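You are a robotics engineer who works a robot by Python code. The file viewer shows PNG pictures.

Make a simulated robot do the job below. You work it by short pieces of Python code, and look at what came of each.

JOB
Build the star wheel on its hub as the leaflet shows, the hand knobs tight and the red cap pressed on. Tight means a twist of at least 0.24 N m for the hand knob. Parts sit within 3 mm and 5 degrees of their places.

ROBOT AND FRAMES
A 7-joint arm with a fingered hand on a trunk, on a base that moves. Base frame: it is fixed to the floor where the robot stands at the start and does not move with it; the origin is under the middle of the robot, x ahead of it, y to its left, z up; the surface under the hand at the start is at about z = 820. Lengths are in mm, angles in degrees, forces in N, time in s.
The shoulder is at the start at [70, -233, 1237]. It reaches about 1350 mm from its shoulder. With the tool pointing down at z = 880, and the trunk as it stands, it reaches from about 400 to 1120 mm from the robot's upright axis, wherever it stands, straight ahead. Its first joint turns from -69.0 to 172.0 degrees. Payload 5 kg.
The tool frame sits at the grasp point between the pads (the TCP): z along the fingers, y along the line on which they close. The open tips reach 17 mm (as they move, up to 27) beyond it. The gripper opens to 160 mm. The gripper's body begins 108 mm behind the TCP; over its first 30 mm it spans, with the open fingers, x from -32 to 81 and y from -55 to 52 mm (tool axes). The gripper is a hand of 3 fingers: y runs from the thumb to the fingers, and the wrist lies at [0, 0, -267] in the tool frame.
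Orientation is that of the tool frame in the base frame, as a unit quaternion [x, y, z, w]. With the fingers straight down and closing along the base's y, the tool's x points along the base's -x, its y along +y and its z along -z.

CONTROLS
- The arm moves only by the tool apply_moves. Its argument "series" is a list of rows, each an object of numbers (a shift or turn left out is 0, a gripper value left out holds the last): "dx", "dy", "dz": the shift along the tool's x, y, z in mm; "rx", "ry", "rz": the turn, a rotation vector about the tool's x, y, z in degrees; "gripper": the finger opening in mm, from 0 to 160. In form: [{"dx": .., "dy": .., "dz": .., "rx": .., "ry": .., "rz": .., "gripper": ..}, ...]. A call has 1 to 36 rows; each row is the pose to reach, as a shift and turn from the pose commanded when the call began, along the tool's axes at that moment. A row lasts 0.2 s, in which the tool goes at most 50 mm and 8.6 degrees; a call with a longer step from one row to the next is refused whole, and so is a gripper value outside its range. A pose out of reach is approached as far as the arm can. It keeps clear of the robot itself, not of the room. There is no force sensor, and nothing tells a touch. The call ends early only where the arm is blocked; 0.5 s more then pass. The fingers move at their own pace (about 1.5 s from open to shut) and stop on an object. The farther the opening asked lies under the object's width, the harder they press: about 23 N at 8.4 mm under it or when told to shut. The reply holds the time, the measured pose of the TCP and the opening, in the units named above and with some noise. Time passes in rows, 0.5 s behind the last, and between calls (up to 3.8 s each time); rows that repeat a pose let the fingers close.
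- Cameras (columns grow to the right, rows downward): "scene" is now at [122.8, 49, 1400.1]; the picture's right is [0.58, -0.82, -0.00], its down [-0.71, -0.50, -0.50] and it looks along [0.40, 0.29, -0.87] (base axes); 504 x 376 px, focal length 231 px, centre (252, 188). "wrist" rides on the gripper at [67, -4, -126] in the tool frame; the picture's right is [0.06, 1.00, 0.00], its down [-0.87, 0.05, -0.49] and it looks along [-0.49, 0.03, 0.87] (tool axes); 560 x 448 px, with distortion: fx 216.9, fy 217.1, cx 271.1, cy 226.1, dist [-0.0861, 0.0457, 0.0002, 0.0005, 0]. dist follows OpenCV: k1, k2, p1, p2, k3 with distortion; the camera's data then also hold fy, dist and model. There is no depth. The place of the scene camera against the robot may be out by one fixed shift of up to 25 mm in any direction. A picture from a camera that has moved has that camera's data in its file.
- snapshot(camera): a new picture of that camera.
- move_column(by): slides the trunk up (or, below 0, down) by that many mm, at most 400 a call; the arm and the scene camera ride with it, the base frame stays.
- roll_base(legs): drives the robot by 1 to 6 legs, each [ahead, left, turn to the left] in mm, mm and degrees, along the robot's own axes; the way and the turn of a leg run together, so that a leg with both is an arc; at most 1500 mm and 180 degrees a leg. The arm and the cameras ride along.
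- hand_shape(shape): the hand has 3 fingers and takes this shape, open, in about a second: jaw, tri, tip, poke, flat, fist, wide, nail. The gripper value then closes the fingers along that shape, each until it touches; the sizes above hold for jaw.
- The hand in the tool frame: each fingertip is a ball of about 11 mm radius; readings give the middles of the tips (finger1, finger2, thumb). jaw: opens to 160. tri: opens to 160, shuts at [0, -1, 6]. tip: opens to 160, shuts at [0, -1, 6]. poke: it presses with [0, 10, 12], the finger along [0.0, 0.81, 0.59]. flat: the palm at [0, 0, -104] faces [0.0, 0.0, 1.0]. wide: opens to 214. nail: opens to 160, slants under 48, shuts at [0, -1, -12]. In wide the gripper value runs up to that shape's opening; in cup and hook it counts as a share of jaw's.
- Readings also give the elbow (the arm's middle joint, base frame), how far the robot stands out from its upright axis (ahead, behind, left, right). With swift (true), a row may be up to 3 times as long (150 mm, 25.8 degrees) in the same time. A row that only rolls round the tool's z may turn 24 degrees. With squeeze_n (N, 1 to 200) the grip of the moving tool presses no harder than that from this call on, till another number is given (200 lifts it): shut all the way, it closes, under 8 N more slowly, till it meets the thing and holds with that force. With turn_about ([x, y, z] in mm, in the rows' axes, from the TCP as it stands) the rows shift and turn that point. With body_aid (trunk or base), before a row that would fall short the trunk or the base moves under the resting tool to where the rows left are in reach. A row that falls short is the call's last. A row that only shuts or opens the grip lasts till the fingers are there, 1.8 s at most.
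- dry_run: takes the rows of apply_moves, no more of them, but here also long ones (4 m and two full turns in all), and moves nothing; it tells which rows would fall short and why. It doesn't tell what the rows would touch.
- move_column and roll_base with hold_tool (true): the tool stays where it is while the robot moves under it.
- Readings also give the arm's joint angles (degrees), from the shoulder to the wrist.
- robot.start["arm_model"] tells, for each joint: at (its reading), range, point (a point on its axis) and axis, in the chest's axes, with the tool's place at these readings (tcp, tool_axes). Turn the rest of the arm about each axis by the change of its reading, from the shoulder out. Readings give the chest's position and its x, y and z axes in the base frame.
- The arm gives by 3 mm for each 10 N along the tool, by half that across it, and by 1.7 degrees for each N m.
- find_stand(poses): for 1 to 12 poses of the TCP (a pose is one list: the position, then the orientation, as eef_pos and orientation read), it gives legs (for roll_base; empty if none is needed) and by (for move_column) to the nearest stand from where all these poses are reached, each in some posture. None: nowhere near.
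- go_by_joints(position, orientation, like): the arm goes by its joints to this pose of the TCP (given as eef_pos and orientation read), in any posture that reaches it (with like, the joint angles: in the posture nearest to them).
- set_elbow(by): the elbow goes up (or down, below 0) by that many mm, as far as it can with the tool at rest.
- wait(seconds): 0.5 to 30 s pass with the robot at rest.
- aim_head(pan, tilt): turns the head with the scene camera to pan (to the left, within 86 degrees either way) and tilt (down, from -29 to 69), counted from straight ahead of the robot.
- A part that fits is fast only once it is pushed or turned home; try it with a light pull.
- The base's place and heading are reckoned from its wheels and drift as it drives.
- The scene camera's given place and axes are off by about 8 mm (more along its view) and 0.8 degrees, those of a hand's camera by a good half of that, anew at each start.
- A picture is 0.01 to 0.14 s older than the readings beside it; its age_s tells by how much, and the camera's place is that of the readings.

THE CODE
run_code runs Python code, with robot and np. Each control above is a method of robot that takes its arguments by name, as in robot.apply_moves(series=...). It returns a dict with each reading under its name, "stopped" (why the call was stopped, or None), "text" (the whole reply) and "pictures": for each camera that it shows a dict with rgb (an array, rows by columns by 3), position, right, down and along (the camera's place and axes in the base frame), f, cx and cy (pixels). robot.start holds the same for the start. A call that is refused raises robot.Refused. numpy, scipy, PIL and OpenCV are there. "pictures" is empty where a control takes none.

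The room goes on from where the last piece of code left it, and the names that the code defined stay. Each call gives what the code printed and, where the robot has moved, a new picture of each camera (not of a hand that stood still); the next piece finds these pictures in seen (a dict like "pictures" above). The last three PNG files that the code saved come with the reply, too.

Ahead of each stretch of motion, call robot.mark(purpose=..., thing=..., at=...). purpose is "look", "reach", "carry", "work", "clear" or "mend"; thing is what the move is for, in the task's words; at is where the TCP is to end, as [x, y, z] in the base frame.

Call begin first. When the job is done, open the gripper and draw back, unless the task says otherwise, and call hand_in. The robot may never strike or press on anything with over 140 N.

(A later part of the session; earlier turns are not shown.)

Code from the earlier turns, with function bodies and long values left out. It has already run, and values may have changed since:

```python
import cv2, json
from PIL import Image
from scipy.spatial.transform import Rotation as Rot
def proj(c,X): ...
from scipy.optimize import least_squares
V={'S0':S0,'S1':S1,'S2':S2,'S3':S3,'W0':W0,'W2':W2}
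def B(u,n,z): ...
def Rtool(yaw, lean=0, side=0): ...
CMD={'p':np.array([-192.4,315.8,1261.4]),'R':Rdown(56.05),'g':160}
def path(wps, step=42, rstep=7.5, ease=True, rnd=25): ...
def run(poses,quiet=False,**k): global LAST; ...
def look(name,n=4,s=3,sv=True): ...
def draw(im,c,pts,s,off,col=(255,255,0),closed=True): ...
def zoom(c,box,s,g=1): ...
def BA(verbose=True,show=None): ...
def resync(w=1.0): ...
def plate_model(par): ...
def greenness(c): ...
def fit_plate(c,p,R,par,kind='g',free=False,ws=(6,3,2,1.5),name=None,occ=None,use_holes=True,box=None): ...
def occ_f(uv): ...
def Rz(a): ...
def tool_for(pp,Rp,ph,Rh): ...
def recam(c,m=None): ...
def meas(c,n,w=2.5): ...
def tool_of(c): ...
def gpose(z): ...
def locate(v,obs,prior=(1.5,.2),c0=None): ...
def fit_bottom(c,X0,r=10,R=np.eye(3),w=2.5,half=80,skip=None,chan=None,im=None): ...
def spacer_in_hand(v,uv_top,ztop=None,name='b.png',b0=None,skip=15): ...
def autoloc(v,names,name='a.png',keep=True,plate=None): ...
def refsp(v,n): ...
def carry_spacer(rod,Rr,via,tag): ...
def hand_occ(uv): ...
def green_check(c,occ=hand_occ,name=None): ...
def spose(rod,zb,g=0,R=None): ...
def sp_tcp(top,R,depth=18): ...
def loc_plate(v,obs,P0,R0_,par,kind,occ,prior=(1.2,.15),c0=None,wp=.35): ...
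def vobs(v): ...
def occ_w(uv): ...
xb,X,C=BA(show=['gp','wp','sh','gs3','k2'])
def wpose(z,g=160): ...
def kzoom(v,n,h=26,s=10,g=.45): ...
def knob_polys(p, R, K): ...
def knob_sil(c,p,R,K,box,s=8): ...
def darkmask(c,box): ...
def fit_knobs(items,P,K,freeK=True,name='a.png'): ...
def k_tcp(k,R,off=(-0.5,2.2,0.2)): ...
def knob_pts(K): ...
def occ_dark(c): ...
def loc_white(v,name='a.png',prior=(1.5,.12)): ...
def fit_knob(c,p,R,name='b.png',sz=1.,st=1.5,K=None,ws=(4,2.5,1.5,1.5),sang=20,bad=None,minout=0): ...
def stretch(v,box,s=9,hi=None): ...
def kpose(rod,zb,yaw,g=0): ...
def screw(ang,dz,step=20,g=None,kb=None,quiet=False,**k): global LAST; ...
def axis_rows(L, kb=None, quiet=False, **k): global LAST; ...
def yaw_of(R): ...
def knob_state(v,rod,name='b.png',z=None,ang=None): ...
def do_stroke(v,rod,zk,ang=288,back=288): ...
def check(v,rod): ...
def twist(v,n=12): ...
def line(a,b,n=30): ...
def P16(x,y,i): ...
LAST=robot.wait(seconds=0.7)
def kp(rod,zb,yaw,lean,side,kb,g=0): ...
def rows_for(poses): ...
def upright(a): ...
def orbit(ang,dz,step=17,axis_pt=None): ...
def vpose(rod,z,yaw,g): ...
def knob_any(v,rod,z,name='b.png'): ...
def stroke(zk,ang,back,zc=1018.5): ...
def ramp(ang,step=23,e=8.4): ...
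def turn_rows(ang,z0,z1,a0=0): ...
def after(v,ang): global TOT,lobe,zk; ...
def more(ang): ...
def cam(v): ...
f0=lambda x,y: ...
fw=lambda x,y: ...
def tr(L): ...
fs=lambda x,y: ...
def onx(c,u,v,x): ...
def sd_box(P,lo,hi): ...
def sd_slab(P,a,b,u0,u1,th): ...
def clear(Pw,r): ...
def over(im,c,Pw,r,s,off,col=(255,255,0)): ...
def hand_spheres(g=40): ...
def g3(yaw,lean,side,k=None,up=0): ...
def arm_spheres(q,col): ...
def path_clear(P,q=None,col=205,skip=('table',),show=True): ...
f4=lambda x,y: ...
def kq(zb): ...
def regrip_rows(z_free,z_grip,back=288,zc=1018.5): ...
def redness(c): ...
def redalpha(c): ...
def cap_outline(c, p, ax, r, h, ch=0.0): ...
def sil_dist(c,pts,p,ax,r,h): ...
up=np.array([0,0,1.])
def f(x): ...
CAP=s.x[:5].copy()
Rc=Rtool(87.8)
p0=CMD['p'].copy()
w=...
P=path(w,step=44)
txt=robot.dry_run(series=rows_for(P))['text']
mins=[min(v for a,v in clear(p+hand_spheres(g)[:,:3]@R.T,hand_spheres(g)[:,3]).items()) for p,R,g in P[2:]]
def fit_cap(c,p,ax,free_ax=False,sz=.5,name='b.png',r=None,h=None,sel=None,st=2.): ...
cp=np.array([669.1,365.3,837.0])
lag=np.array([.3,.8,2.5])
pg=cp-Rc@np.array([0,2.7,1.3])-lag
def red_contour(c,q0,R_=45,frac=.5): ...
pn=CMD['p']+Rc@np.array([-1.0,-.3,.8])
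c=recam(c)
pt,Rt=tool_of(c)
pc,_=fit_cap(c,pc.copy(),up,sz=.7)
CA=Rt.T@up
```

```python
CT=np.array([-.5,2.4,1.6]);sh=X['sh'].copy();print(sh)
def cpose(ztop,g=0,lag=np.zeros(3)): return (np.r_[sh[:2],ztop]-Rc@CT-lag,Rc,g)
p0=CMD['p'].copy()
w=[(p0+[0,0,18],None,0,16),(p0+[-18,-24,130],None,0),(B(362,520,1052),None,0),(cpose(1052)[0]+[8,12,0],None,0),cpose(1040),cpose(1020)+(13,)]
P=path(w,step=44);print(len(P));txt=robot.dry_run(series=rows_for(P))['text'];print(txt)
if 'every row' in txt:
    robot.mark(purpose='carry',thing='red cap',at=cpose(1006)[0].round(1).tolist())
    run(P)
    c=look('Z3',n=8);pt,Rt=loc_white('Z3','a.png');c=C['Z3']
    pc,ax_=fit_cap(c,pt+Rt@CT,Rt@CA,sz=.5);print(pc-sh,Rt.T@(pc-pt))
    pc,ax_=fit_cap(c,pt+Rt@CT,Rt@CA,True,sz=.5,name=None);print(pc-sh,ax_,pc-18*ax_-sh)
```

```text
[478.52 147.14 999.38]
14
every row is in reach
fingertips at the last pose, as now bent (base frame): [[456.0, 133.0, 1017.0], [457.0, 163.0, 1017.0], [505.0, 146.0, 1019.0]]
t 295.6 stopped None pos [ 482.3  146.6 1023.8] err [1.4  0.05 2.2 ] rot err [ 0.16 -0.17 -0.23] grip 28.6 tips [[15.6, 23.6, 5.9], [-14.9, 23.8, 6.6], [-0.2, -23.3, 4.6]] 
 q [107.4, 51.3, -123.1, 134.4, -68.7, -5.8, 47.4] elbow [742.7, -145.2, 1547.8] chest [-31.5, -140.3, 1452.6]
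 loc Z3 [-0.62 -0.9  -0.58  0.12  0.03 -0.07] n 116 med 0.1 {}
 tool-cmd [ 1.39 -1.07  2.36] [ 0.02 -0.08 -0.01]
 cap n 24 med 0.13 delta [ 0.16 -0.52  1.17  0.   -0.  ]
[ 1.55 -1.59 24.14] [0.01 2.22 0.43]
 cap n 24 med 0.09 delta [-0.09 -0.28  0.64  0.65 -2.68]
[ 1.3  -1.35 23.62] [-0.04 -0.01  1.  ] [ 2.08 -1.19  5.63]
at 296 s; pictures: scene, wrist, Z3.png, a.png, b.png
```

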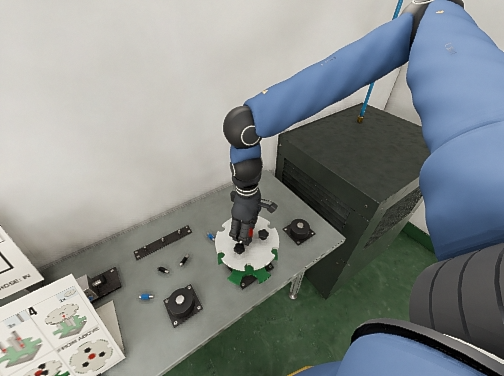

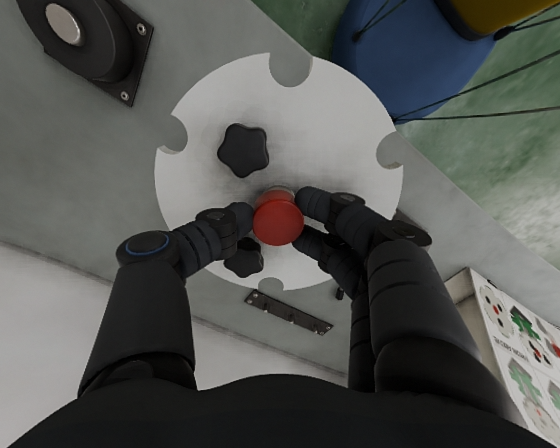

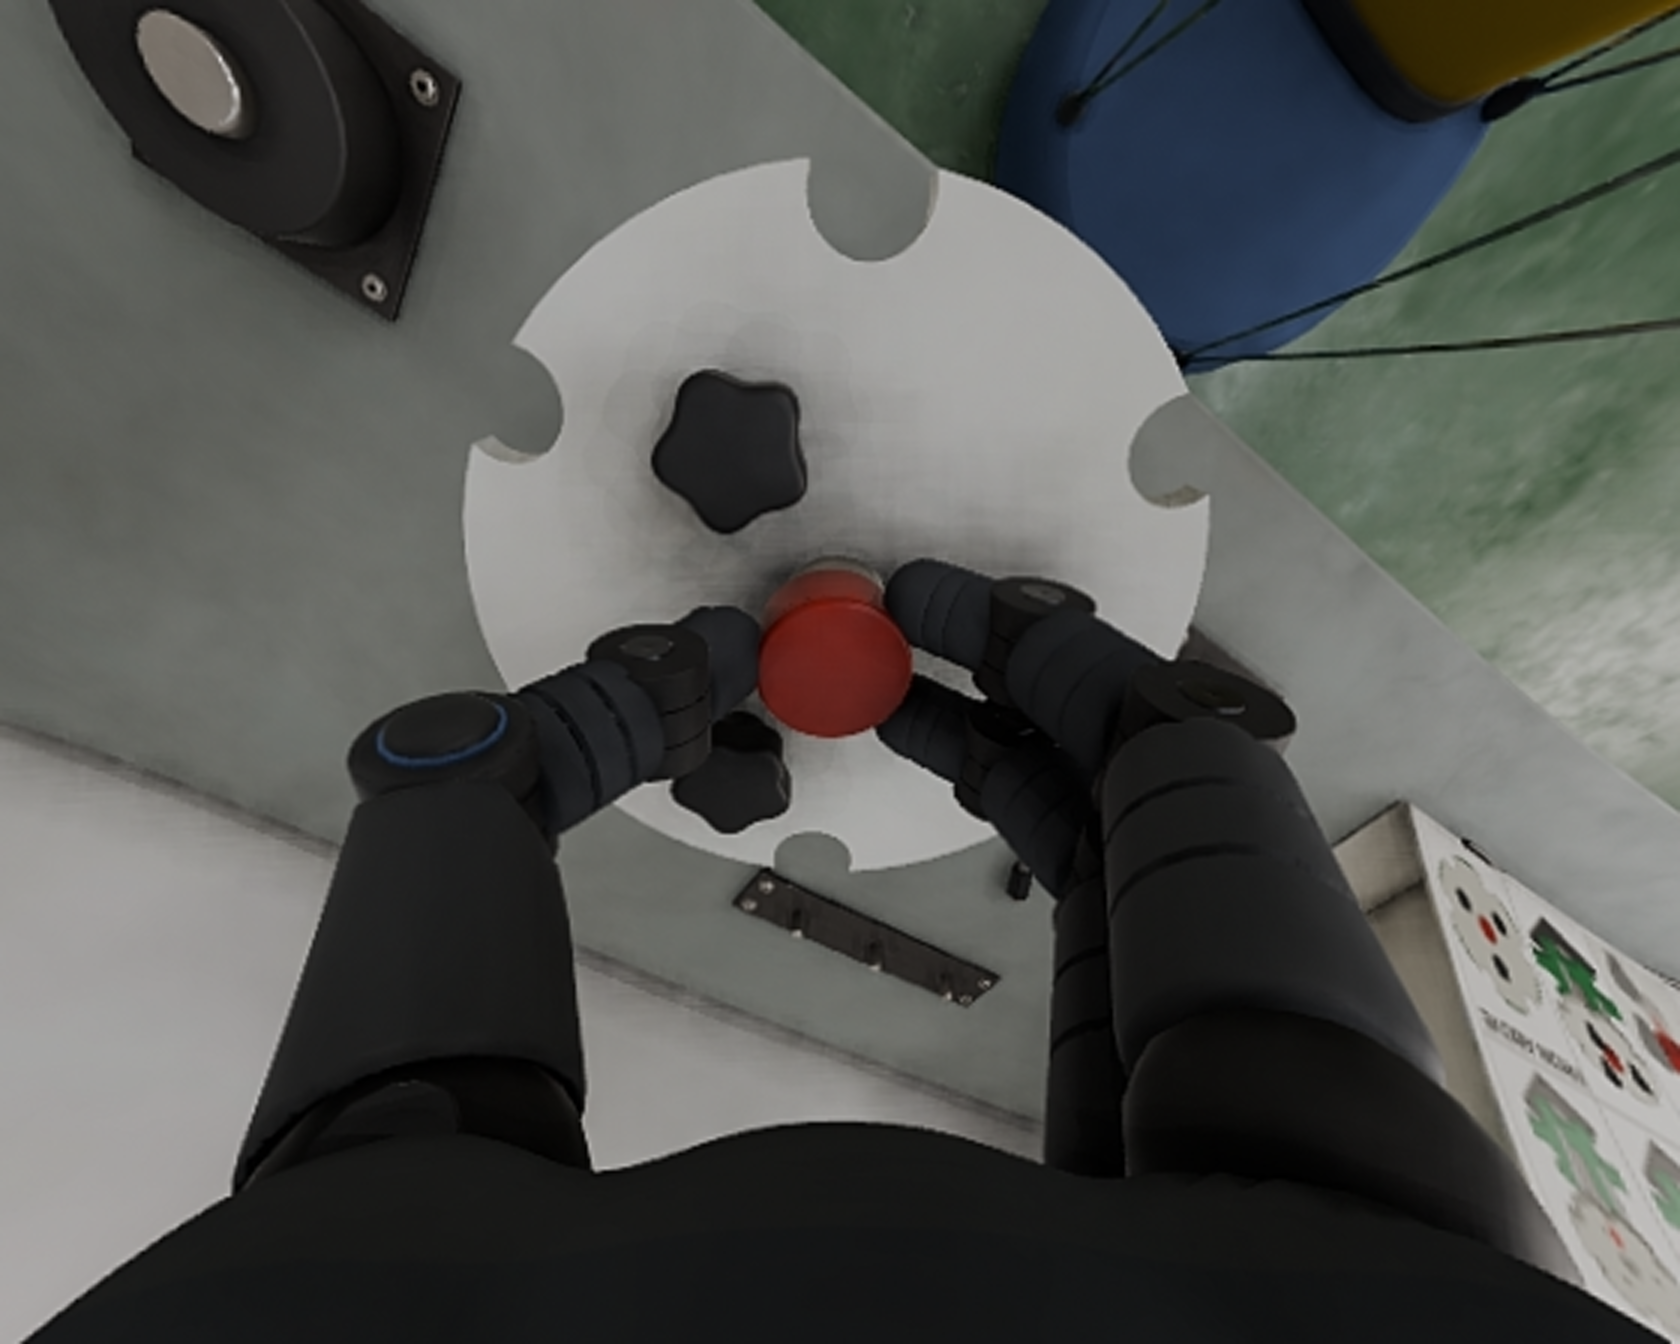

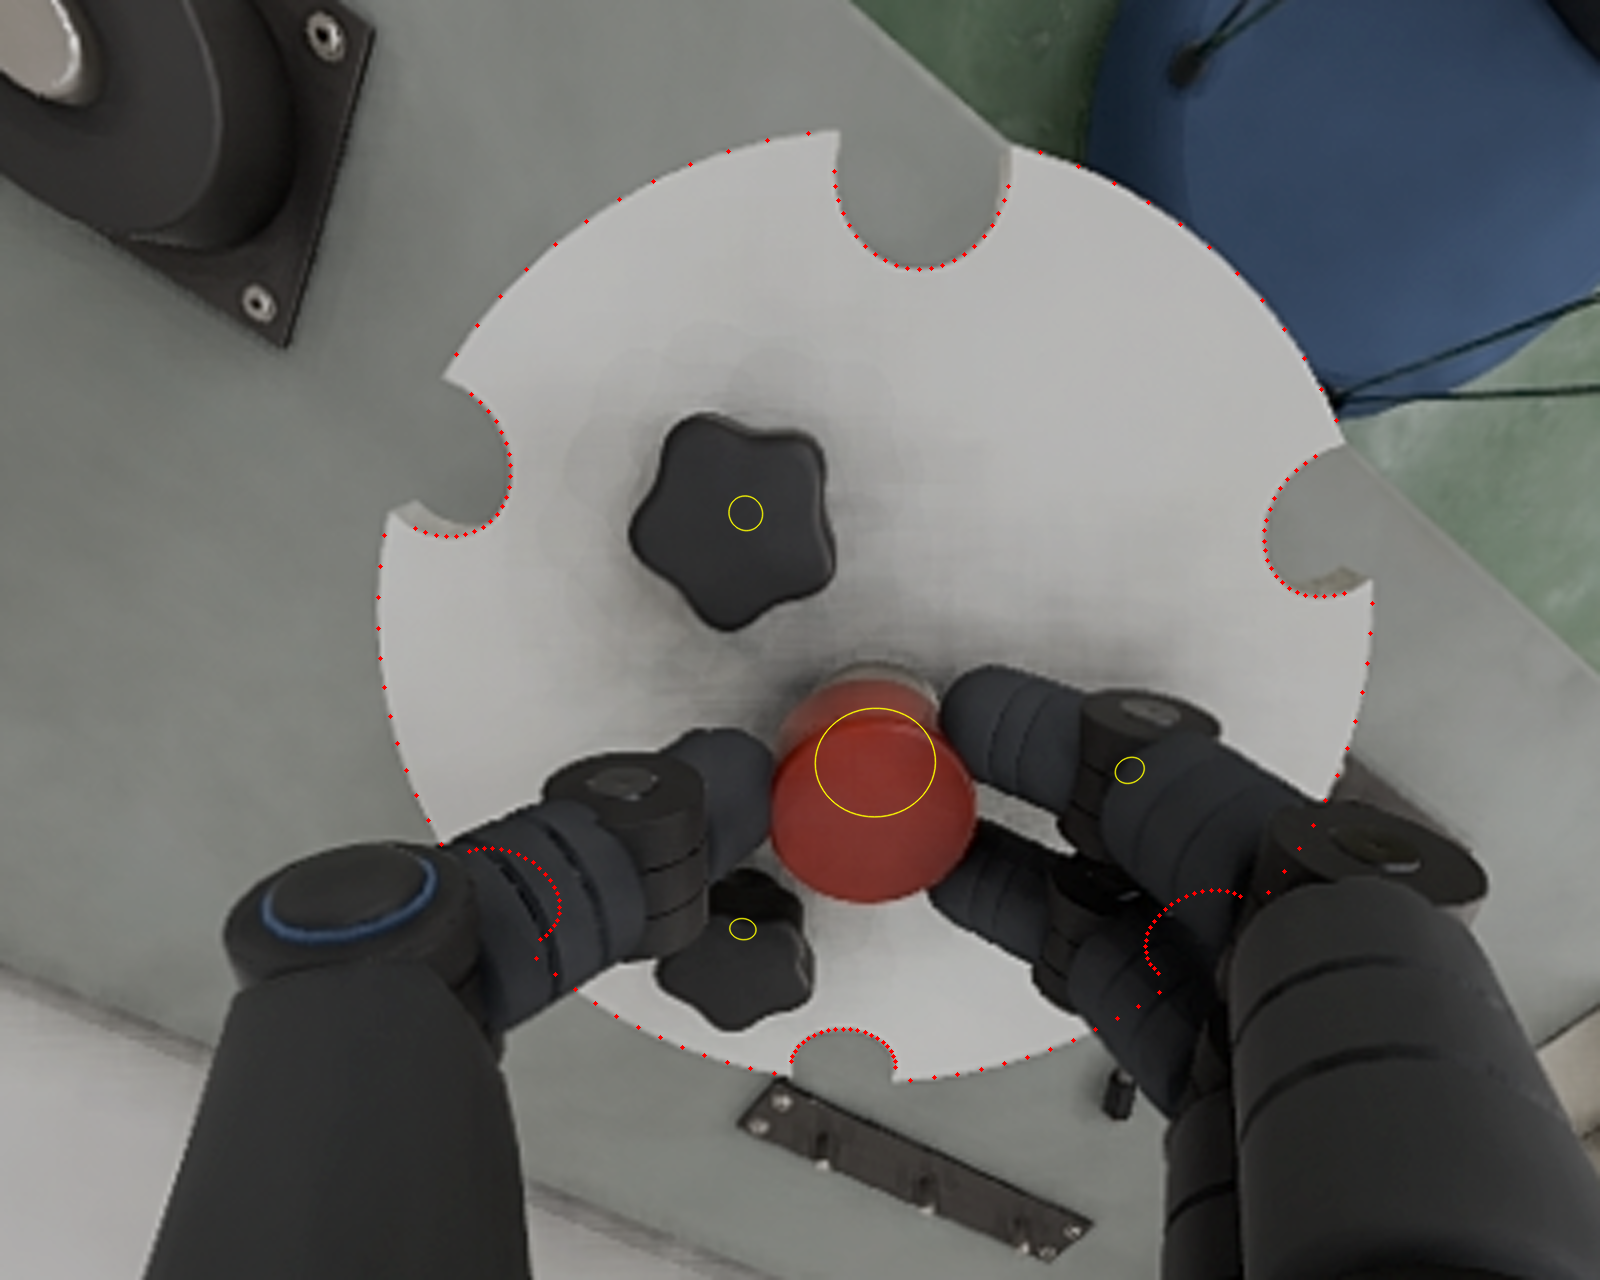

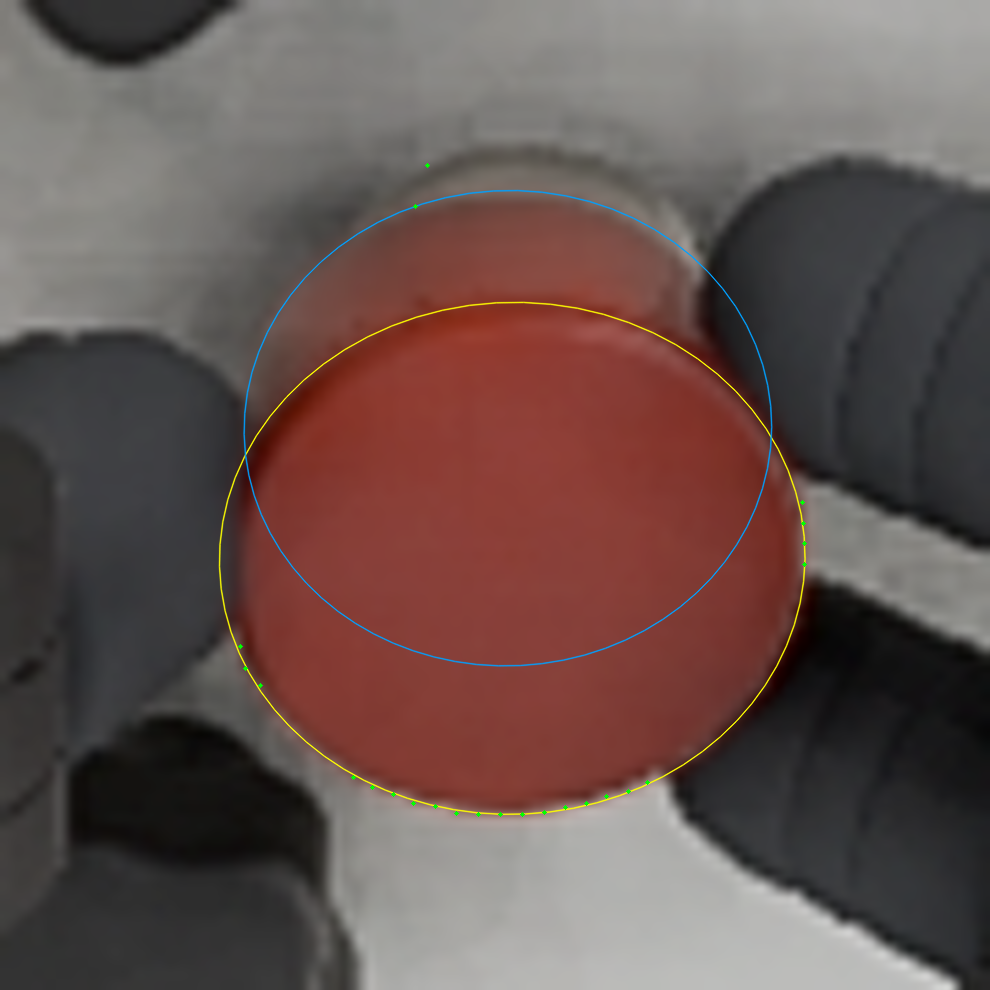

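```python
lag=np.array([1.3,-1.1,0])
run([cpose(z,0,lag) for z in(1018.5,1016.5,1014,1011,1008,1005.5,1003.8)])
c=look('Z4',n=8,sv=False);pt,Rt=loc_white('Z4',None);c=C['Z4'];print('cap top by the hand',pt+Rt@CT-sh)
pc,ax_=fit_cap(c,pt+Rt@CT,Rt@CA,sz=.5);print(pc-sh,Rt.T@(pc-pt))
```

```text
t 297.2 stopped None pos [ 481.   148.2 1012.6] err [1.4  0.55 7.2 ] rot err [ 0.34  0.64 -0.07] grip 28.2 tips [[15.9, 23.0, 5.9], [-15.4, 23.5, 4.8], [0.0, -24.9, 5.4]] 
 q [106.1, 51.1, -123.7, 133.4, -67.2, -6.7, 46.3] elbow [743.8, -141.0, 1539.5] chest [-32.1, -140.1, 1456.2]
 loc Z4 [ 1.   -0.11  0.9   0.15 -0.13 -0.21] n 119 med 0.08 {}
 tool-cmd [ 0.44 -0.08  6.75] [0.15 0.5  0.01]
cap top by the hand [-0.87  1.03 11.19]
 cap n 29 med 0.12 delta [ 1.35 -1.33  2.04  0.   -0.  ]
[ 0.48 -0.31 13.23] [ 0.78  1.01 -0.45]
at 297 s; pictures: scene, wrist, b.png
```

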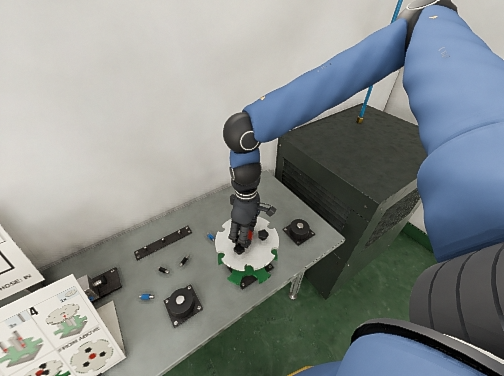

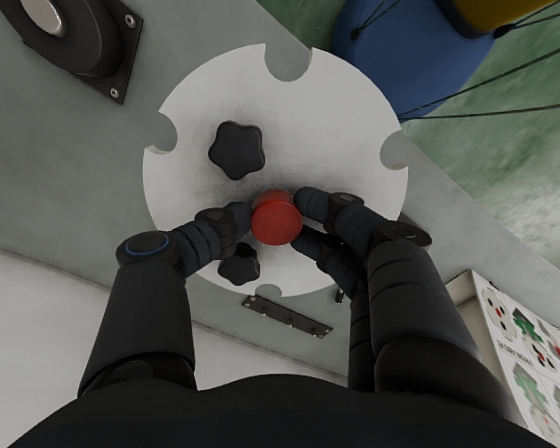

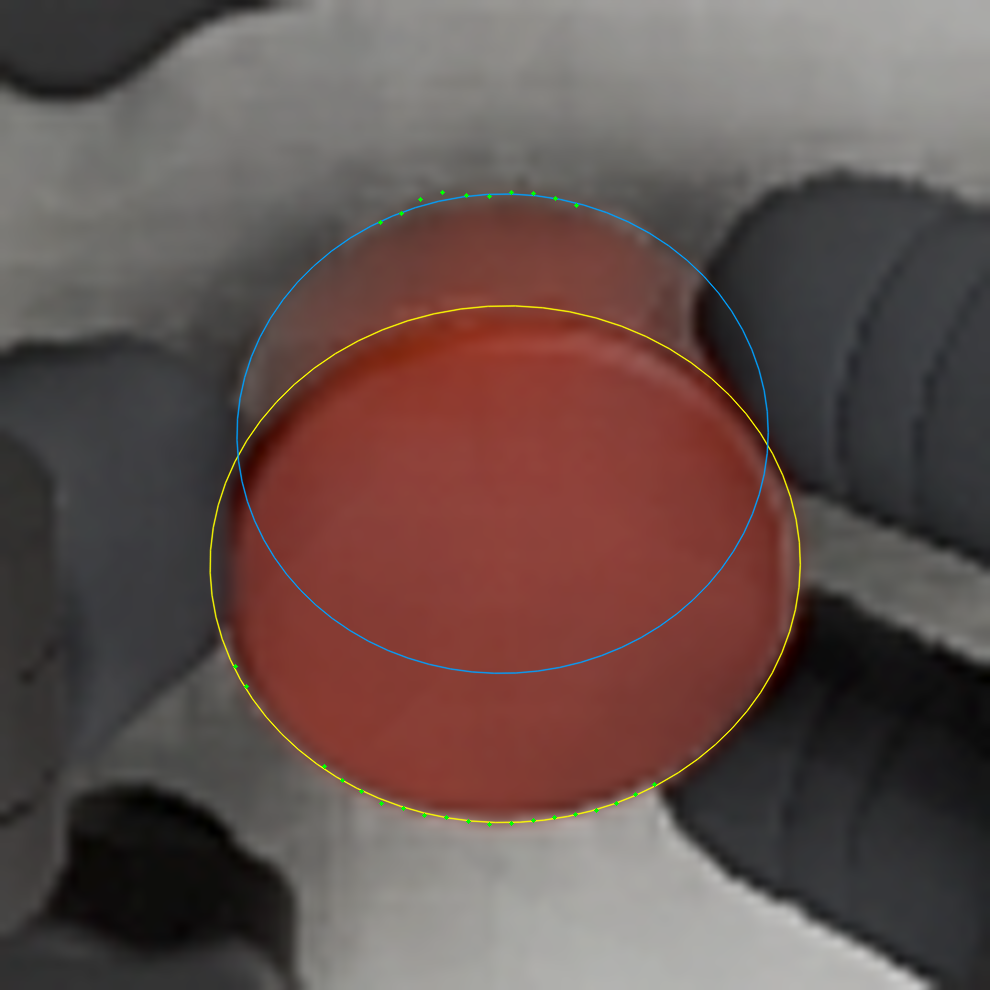

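```python
robot.mark(purpose='work',thing='red cap',at=cpose(1003.5)[0].round(1).tolist())
lag=np.array([.9,-.6,0])
run([cpose(z,0,lag) for z in(1002.5,1001,999.8,999)])
def cap_state(v,z,name='b.png'):
    pt,Rt=loc_white(v,None);c=C[v];p,_=fit_cap(c,np.r_[sh[:2],z],up,sz=5,name=name)
    d=p-c['position'];d/=np.linalg.norm(d);s=-((p[:2]-sh[:2])@d[:2])/(d[:2]@d[:2]);q=p+s*d
    print(v,'tool z',pt[2].round(2),'cap top free',p-sh,'on axis',q-sh,'in tool',Rt.T@(q-pt));return q
cap_state('Z4',1012,None)
c=look('Z5',n=8,sv=False);pt,Rt=loc_white('Z5',None);q=cap_state('Z5',pt[2])
```

```text
t 298.3 stopped None pos [ 480.7  148.8 1010.5] err [0.7  1.65 9.9 ] rot err [ 0.36  1.61 -0.23] grip 29.7 tips [[14.7, 21.0, 5.1], [-15.4, 23.5, 4.8], [-0.6, -25.3, 4.1]] 
 q [105.7, 51.8, -123.6, 133.0, -66.7, -6.1, 45.3] elbow [746.3, -146.0, 1535.6] chest [-32.9, -142.2, 1456.0]
 loc Z4 [ 1.   -0.11  0.9   0.15 -0.13 -0.21] n 119 med 0.08 {}
 tool-cmd [ 0.04  0.42 11.55] [0.15 0.5  0.01]
 cap n 29 med 0.14 delta [ 0.31 -0.73  1.25  0.   -0.  ]
Z4 tool z 1012.15 cap top free [ 0.31 -0.73 13.87] on axis [ 0.25  0.02 12.53] in tool [0.46 1.25 0.25]
 loc Z5 [ 0.36 -0.86 -0.32  0.12 -0.1  -0.06] n 120 med 0.09 {}
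 tool-cmd [ 0.06  0.37 10.1 ] [ 0.24  1.46 -0.03]
 loc Z5 [ 0.36 -0.86 -0.32  0.12 -0.1  -0.06] n 120 med 0.09 {}
 tool-cmd [ 0.06  0.37 10.1 ] [ 0.24  1.46 -0.03]
 cap n 31 med 0.11 delta [ 0.49 -0.23  0.76  0.   -0.  ]
Z5 tool z 1010.7 cap top free [ 0.49 -0.23 12.07] on axis [ 0.46  0.05 11.58] in tool [ 0.38  1.07 -0.24]
at 298 s; pictures: scene, wrist, b.png
```

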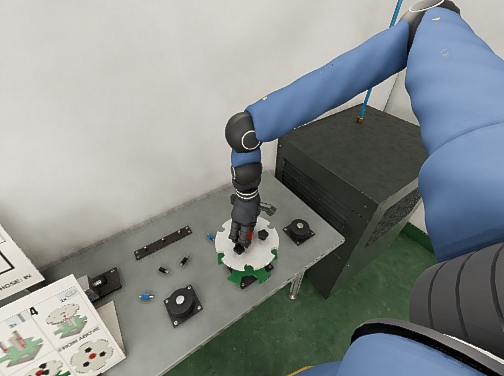

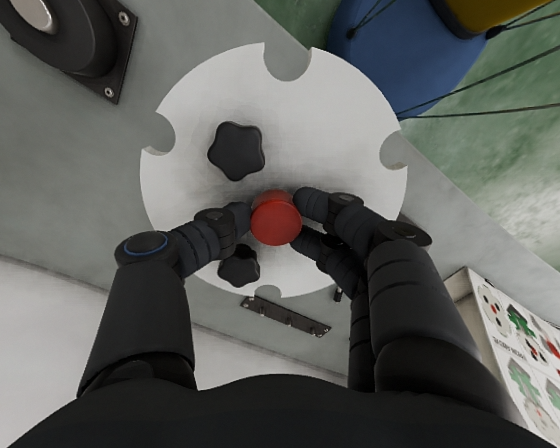

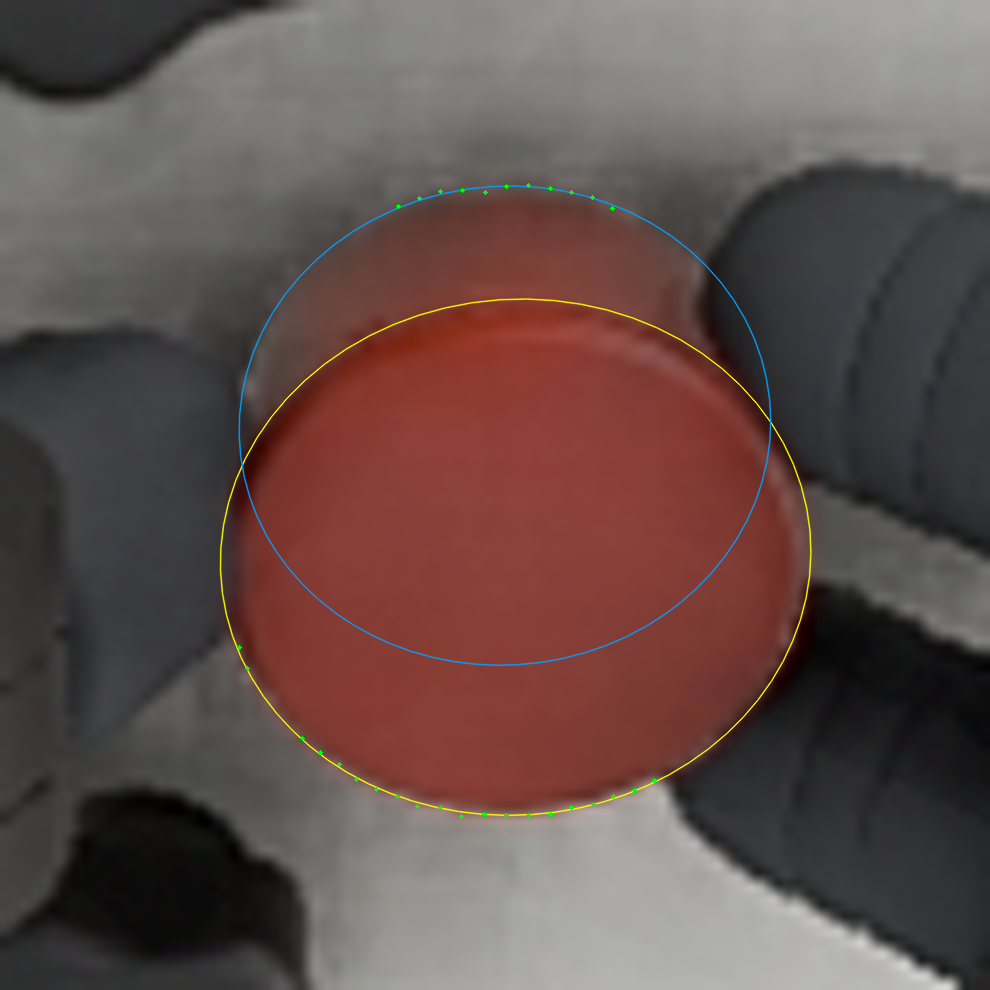

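```python
robot.mark(purpose='clear',thing='red cap',at=cpose(1034)[0].round(1).tolist())
lag=np.array([.9,-.6,0])
run([cpose(1004,0,lag),cpose(1008.5,0,lag),cpose(1009.5,33,lag),cpose(1009.5,34,lag),cpose(1014,38,lag),cpose(1023,40,lag),cpose(1031,40,lag),cpose(1034,40,lag)])
c=look('Z6',n=8);q=cap_state('Z6',1011)
p_,ax_=fit_cap(C['Z6'],q,up,True,sz=1,name=None,st=5);print(p_-sh,ax_)
```

```text
t 300.5 stopped None pos [ 479.8  145.6 1038.3] err [-0.2  -1.55  2.7 ] rot err [ 0.32 -0.01 -0.23] grip 39.7 tips [[14.7, 30.3, 5.6], [-15.6, 30.0, 6.7], [0.3, -32.3, 4.6]] 
 q [109.3, 51.2, -123.3, 135.1, -68.9, -4.4, 48.1] elbow [739.8, -147.2, 1558.6] chest [-32.7, -138.9, 1452.7]
 loc Z6 [-0.29 -0.63  0.56  0.04  0.03 -0.04] n 114 med 0.08 {}
 tool-cmd [-0.02 -0.9   0.86] [ 0.14 -0.05 -0.  ]
 cap n 82 med 0.1 delta [ 0.29 -0.81 -8.16  0.    0.  ]
Z6 tool z 1036.46 cap top free [ 0.29 -0.81  3.46] on axis [0.24 0.01 1.61] in tool [-0.77  1.27 35.47]
 cap n 79 med 0.11 delta [ 0.07 -0.97  1.89  0.52  0.45]
[ 0.32 -0.95  3.5 ] [ 0.01 -0.01  1.  ]
at 300 s; pictures: scene, wrist, Z6.png, b.png
```

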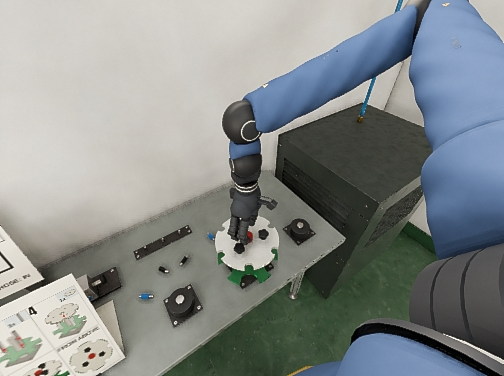

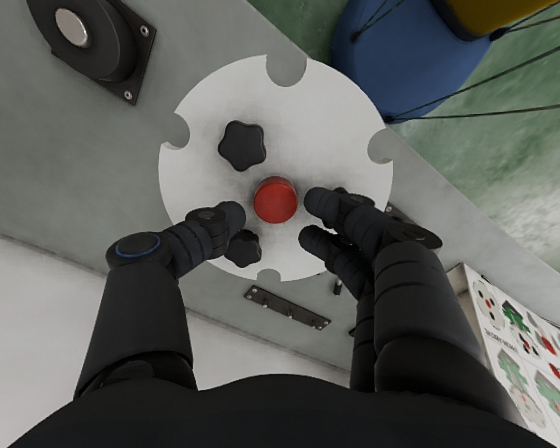

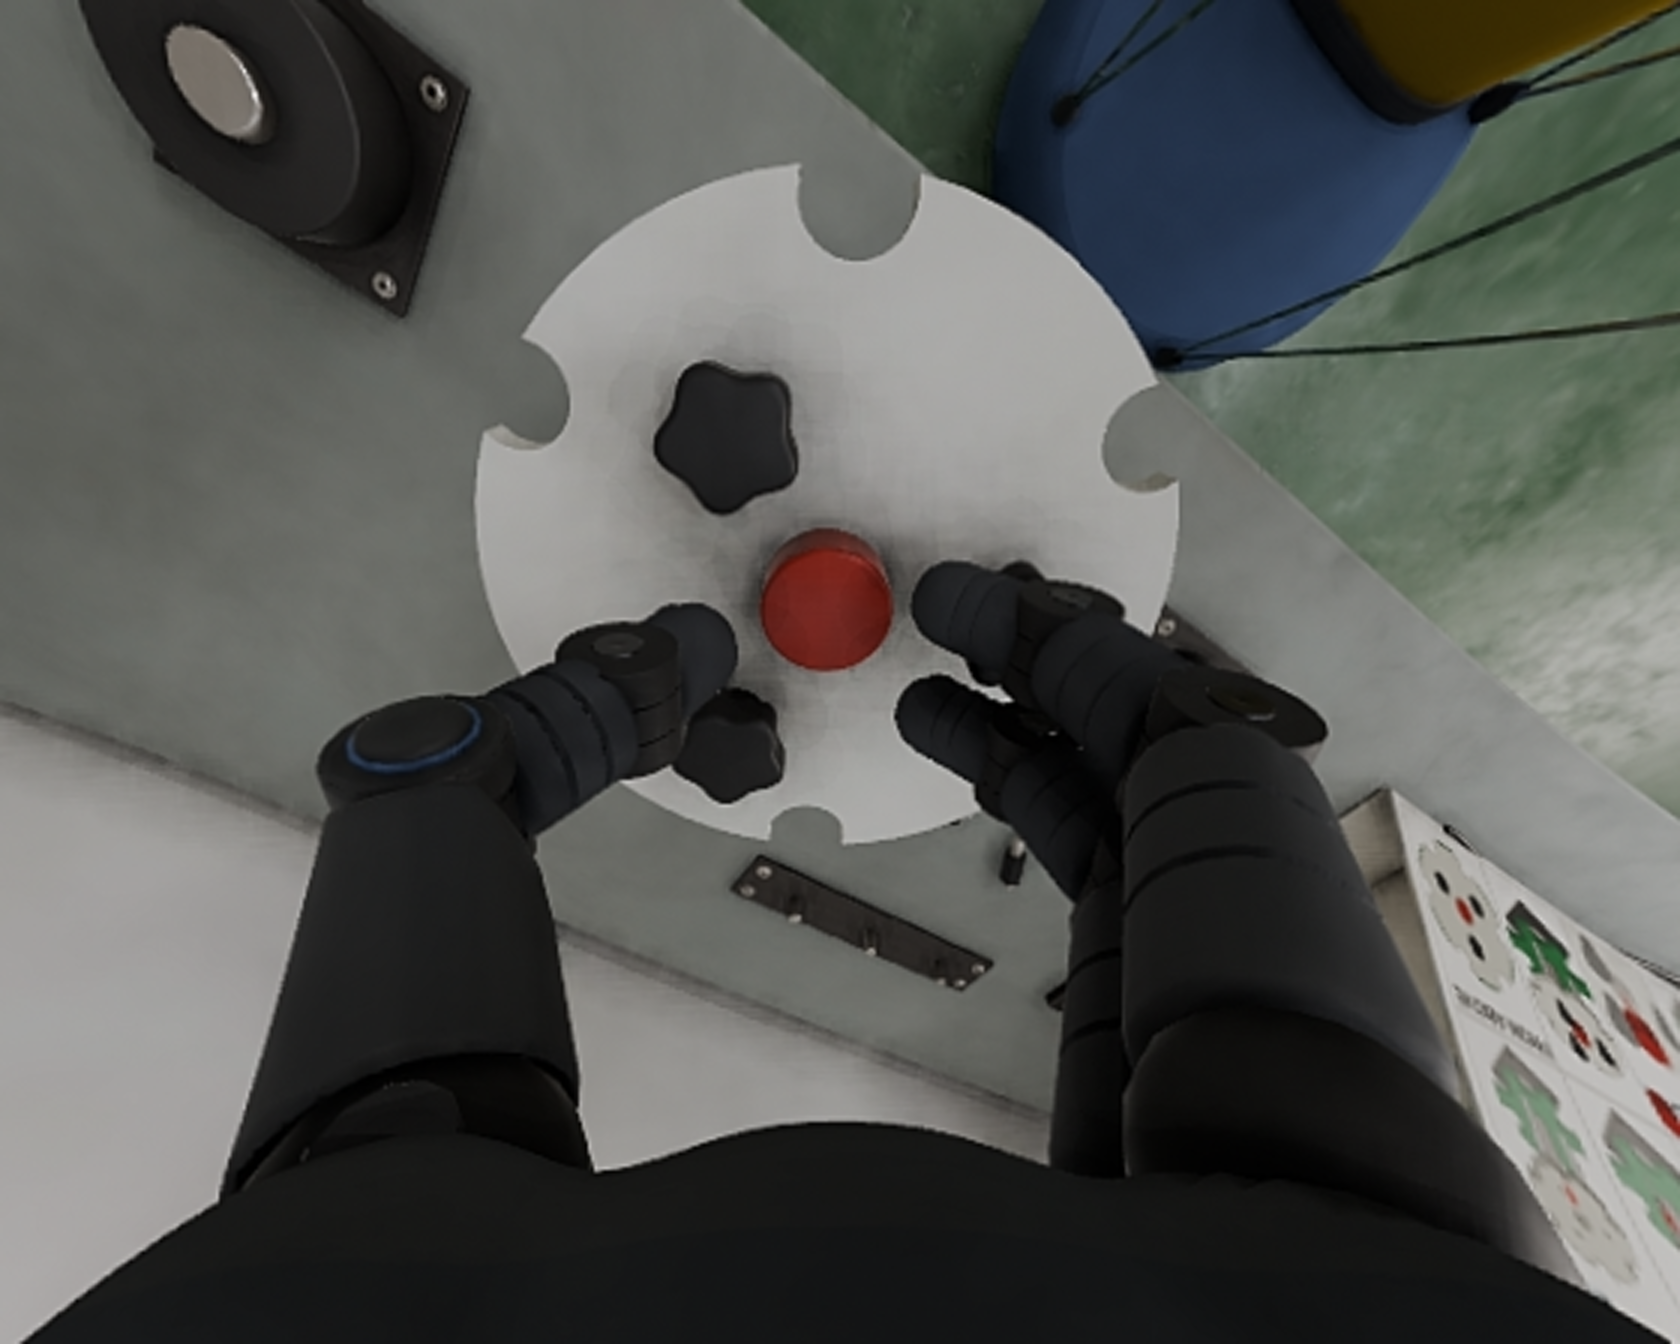

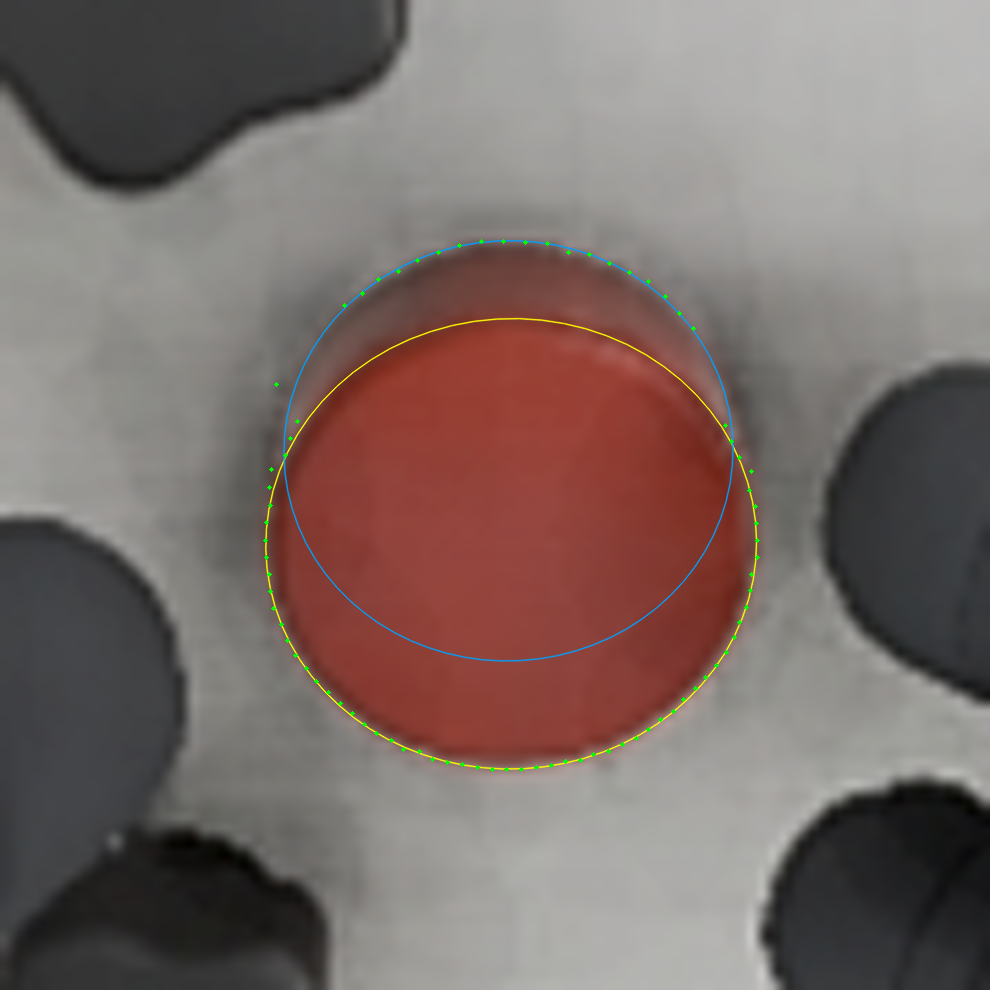

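```python
lag=np.array([.2,-.8,0])
def ppose(z,g=0): return (np.r_[sh[:2],z]-Rc@np.array([0,7.,0])-lag,Rc,g)
robot.mark(purpose='work',thing='red cap',at=ppose(1017)[0].round(1).tolist())
run([ppose(1032,0),ppose(1028,0),ppose(1024,0),ppose(1021,0),ppose(1018,0),ppose(1015.5,0)])
c=look('Z7',n=6,sv=False);pt,Rt=loc_white('Z7',None);print('tool',pt,'tips',[(pt+Rt@np.array(t)-sh).round(1) for t in LAST['fingertips']])
T=np.array([pt+Rt@np.array(t)-sh for t in LAST['fingertips']]);er=np.degrees(Rot.from_matrix(Rt@Rc.T).magnitude())
Image.fromarray(zoom(c,(200,150,360,290),7,.6)).save('a.png')
```

```text
t 302.1 stopped None pos [ 482.5  148.2 1025.3] err [-2.82  0.53  9.8 ] rot err [ 0.25  0.56 -0.07] grip 4.1 tips [[14.9, 14.4, 6.4], [-14.6, 15.4, 7.2], [-0.7, -12.5, 4.9]] 
 q [107.6, 51.5, -123.5, 133.7, -67.9, -5.2, 46.2] elbow [744.3, -147.8, 1545.2] chest [-34.7, -141.8, 1452.7]
 loc Z7 [ 1.24  1.13 -0.06  0.14 -0.02 -0.15] n 117 med 0.11 {}
 tool-cmd [-3.19  0.02  7.83] [0.17 0.48 0.11]
tool [ 482.13  147.69 1023.33] tips [array([-11.4, -13.8,  17.6]), array([-11.3,  15.7,  16.9]), array([16.1,  0.8, 18.9])]
at 302 s; pictures: scene, wrist, a.png
```

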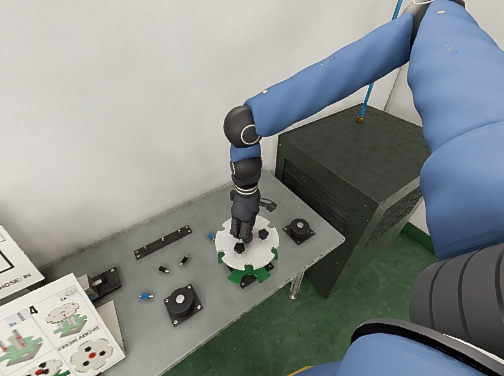

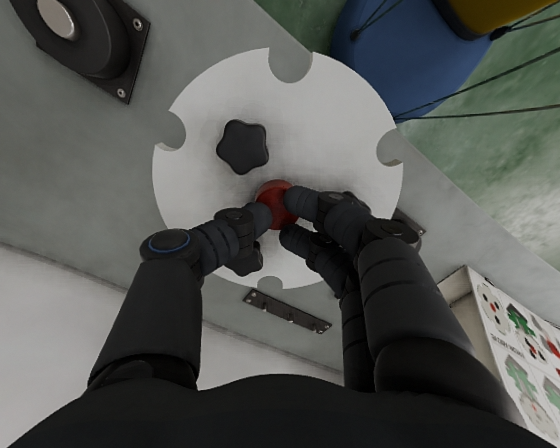

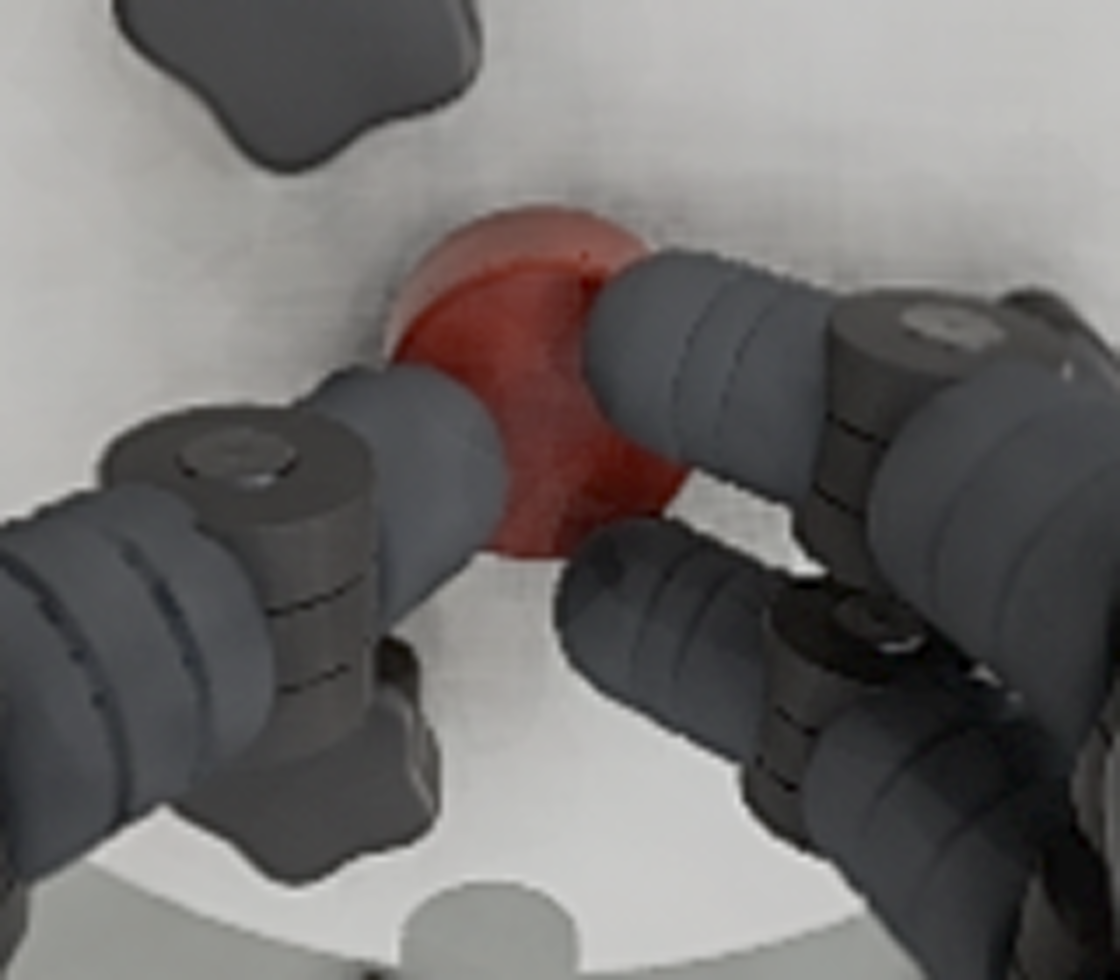

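```python
def ppose(z,off=12.,g=0): return (np.r_[sh[:2],z]-Rc@np.array([0,off,0])-lag,Rc,g)
robot.mark(purpose='work',thing='red cap',at=ppose(1021)[0].round(1).tolist())
run([ppose(1022,6),ppose(1027,8),ppose(1027,12),ppose(1026,12),ppose(1023),ppose(1020),ppose(1017.5)])
def tips_now(v):
    c=look(v,n=6,sv=False);pt,Rt=loc_white(v,None);T=np.array([pt+Rt@np.array(t)-sh for t in LAST['fingertips']]);print('tool',pt,'tips',T.round(1).tolist());return pt,T
pt,T=tips_now('Z8');d=pt-CMD['p']
if abs(T[:2,0].mean())<4.5 and np.linalg.norm(d[:2])<3:
    run([ppose(z) for z in(1015,1012.5,1010,1008,1007,1007)]);pt,T=tips_now('Z9')
    Image.fromarray(np.hstack([zoom(C[v],(200,150,360,290),6,.6) for v in('Z8','Z9')])).save('a.png')
```

```text
t 304.0 stopped None pos [ 490.8  146.3 1022.9] err [ 0.49 -1.18  5.4 ] rot err [ 0.16 -0.   -0.23] grip 0.0 tips [[15.1, 4.4, 3.7], [-15.3, 4.2, 3.9], [0.2, -4.9, 0.8]] 
 q [107.5, 51.8, -123.4, 133.5, -68.6, -5.6, 46.0] elbow [742.2, -147.0, 1545.0] chest [-33.2, -141.5, 1452.3]
 loc Z8 [-0.2  -1.44 -1.68  0.04 -0.01 -0.05] n 117 med 0.07 {}
 tool-cmd [-0.52 -0.67  4.18] [ 0.04 -0.07 -0.01]
tool [ 489.79  146.81 1021.68] tips [[6.3, -15.2, 18.6], [7.7, 15.1, 18.4], [16.2, -0.7, 21.5]]
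at 304 s; pictures: scene, wrist
```

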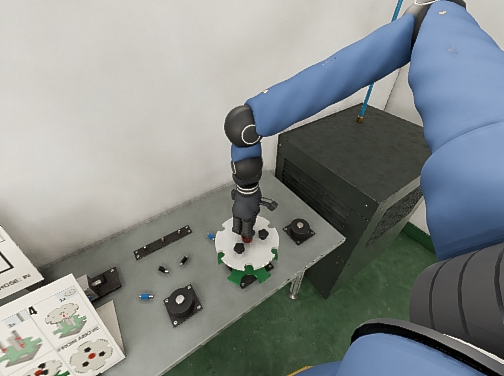

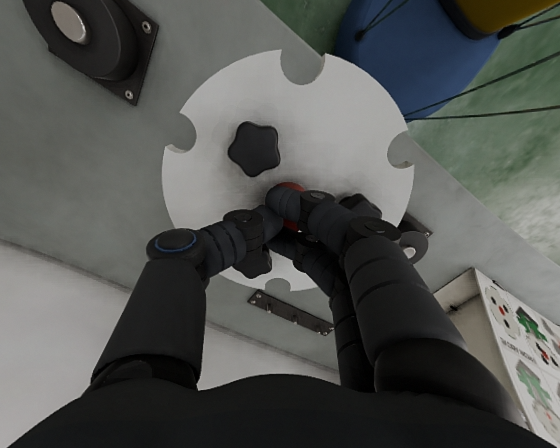

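```python
run([ppose(z,11.5) for z in(1015,1012.5,1010,1007.5,1005.5,1004,1004)]);pt,T=tips_now('Z9')
Image.fromarray(np.hstack([zoom(C[v],(220,150,360,290),6,.6) for v in('Z8','Z9')])).save('a.png')
```

```text
t 305.9 stopped None pos [ 488.1  147.7 1020.1] err [-1.71  0.2  16.1 ] rot err [ 0.16 -0.33 -0.07] grip 0.0 tips [[14.3, 1.8, 3.2], [-15.5, 3.3, 2.9], [-0.6, -8.4, 3.4]] 
 q [107.0, 51.4, -123.8, 133.0, -68.1, -6.2, 45.8] elbow [745.4, -146.9, 1545.3] chest [-34.7, -142.2, 1456.9]
 loc Z9 [ 1.27 -0.79  0.84  0.09  0.07 -0.2 ] n 117 med 0.11 {}
 tool-cmd [-1.68 -0.49 15.96] [ 0.09 -0.28  0.08]
tool [ 488.13  147.   1019.96] tips [[7.3, -14.4, 17.3], [6.9, 15.5, 17.7], [18.0, 0.2, 17.2]]
at 306 s; pictures: scene, wrist, a.png
```

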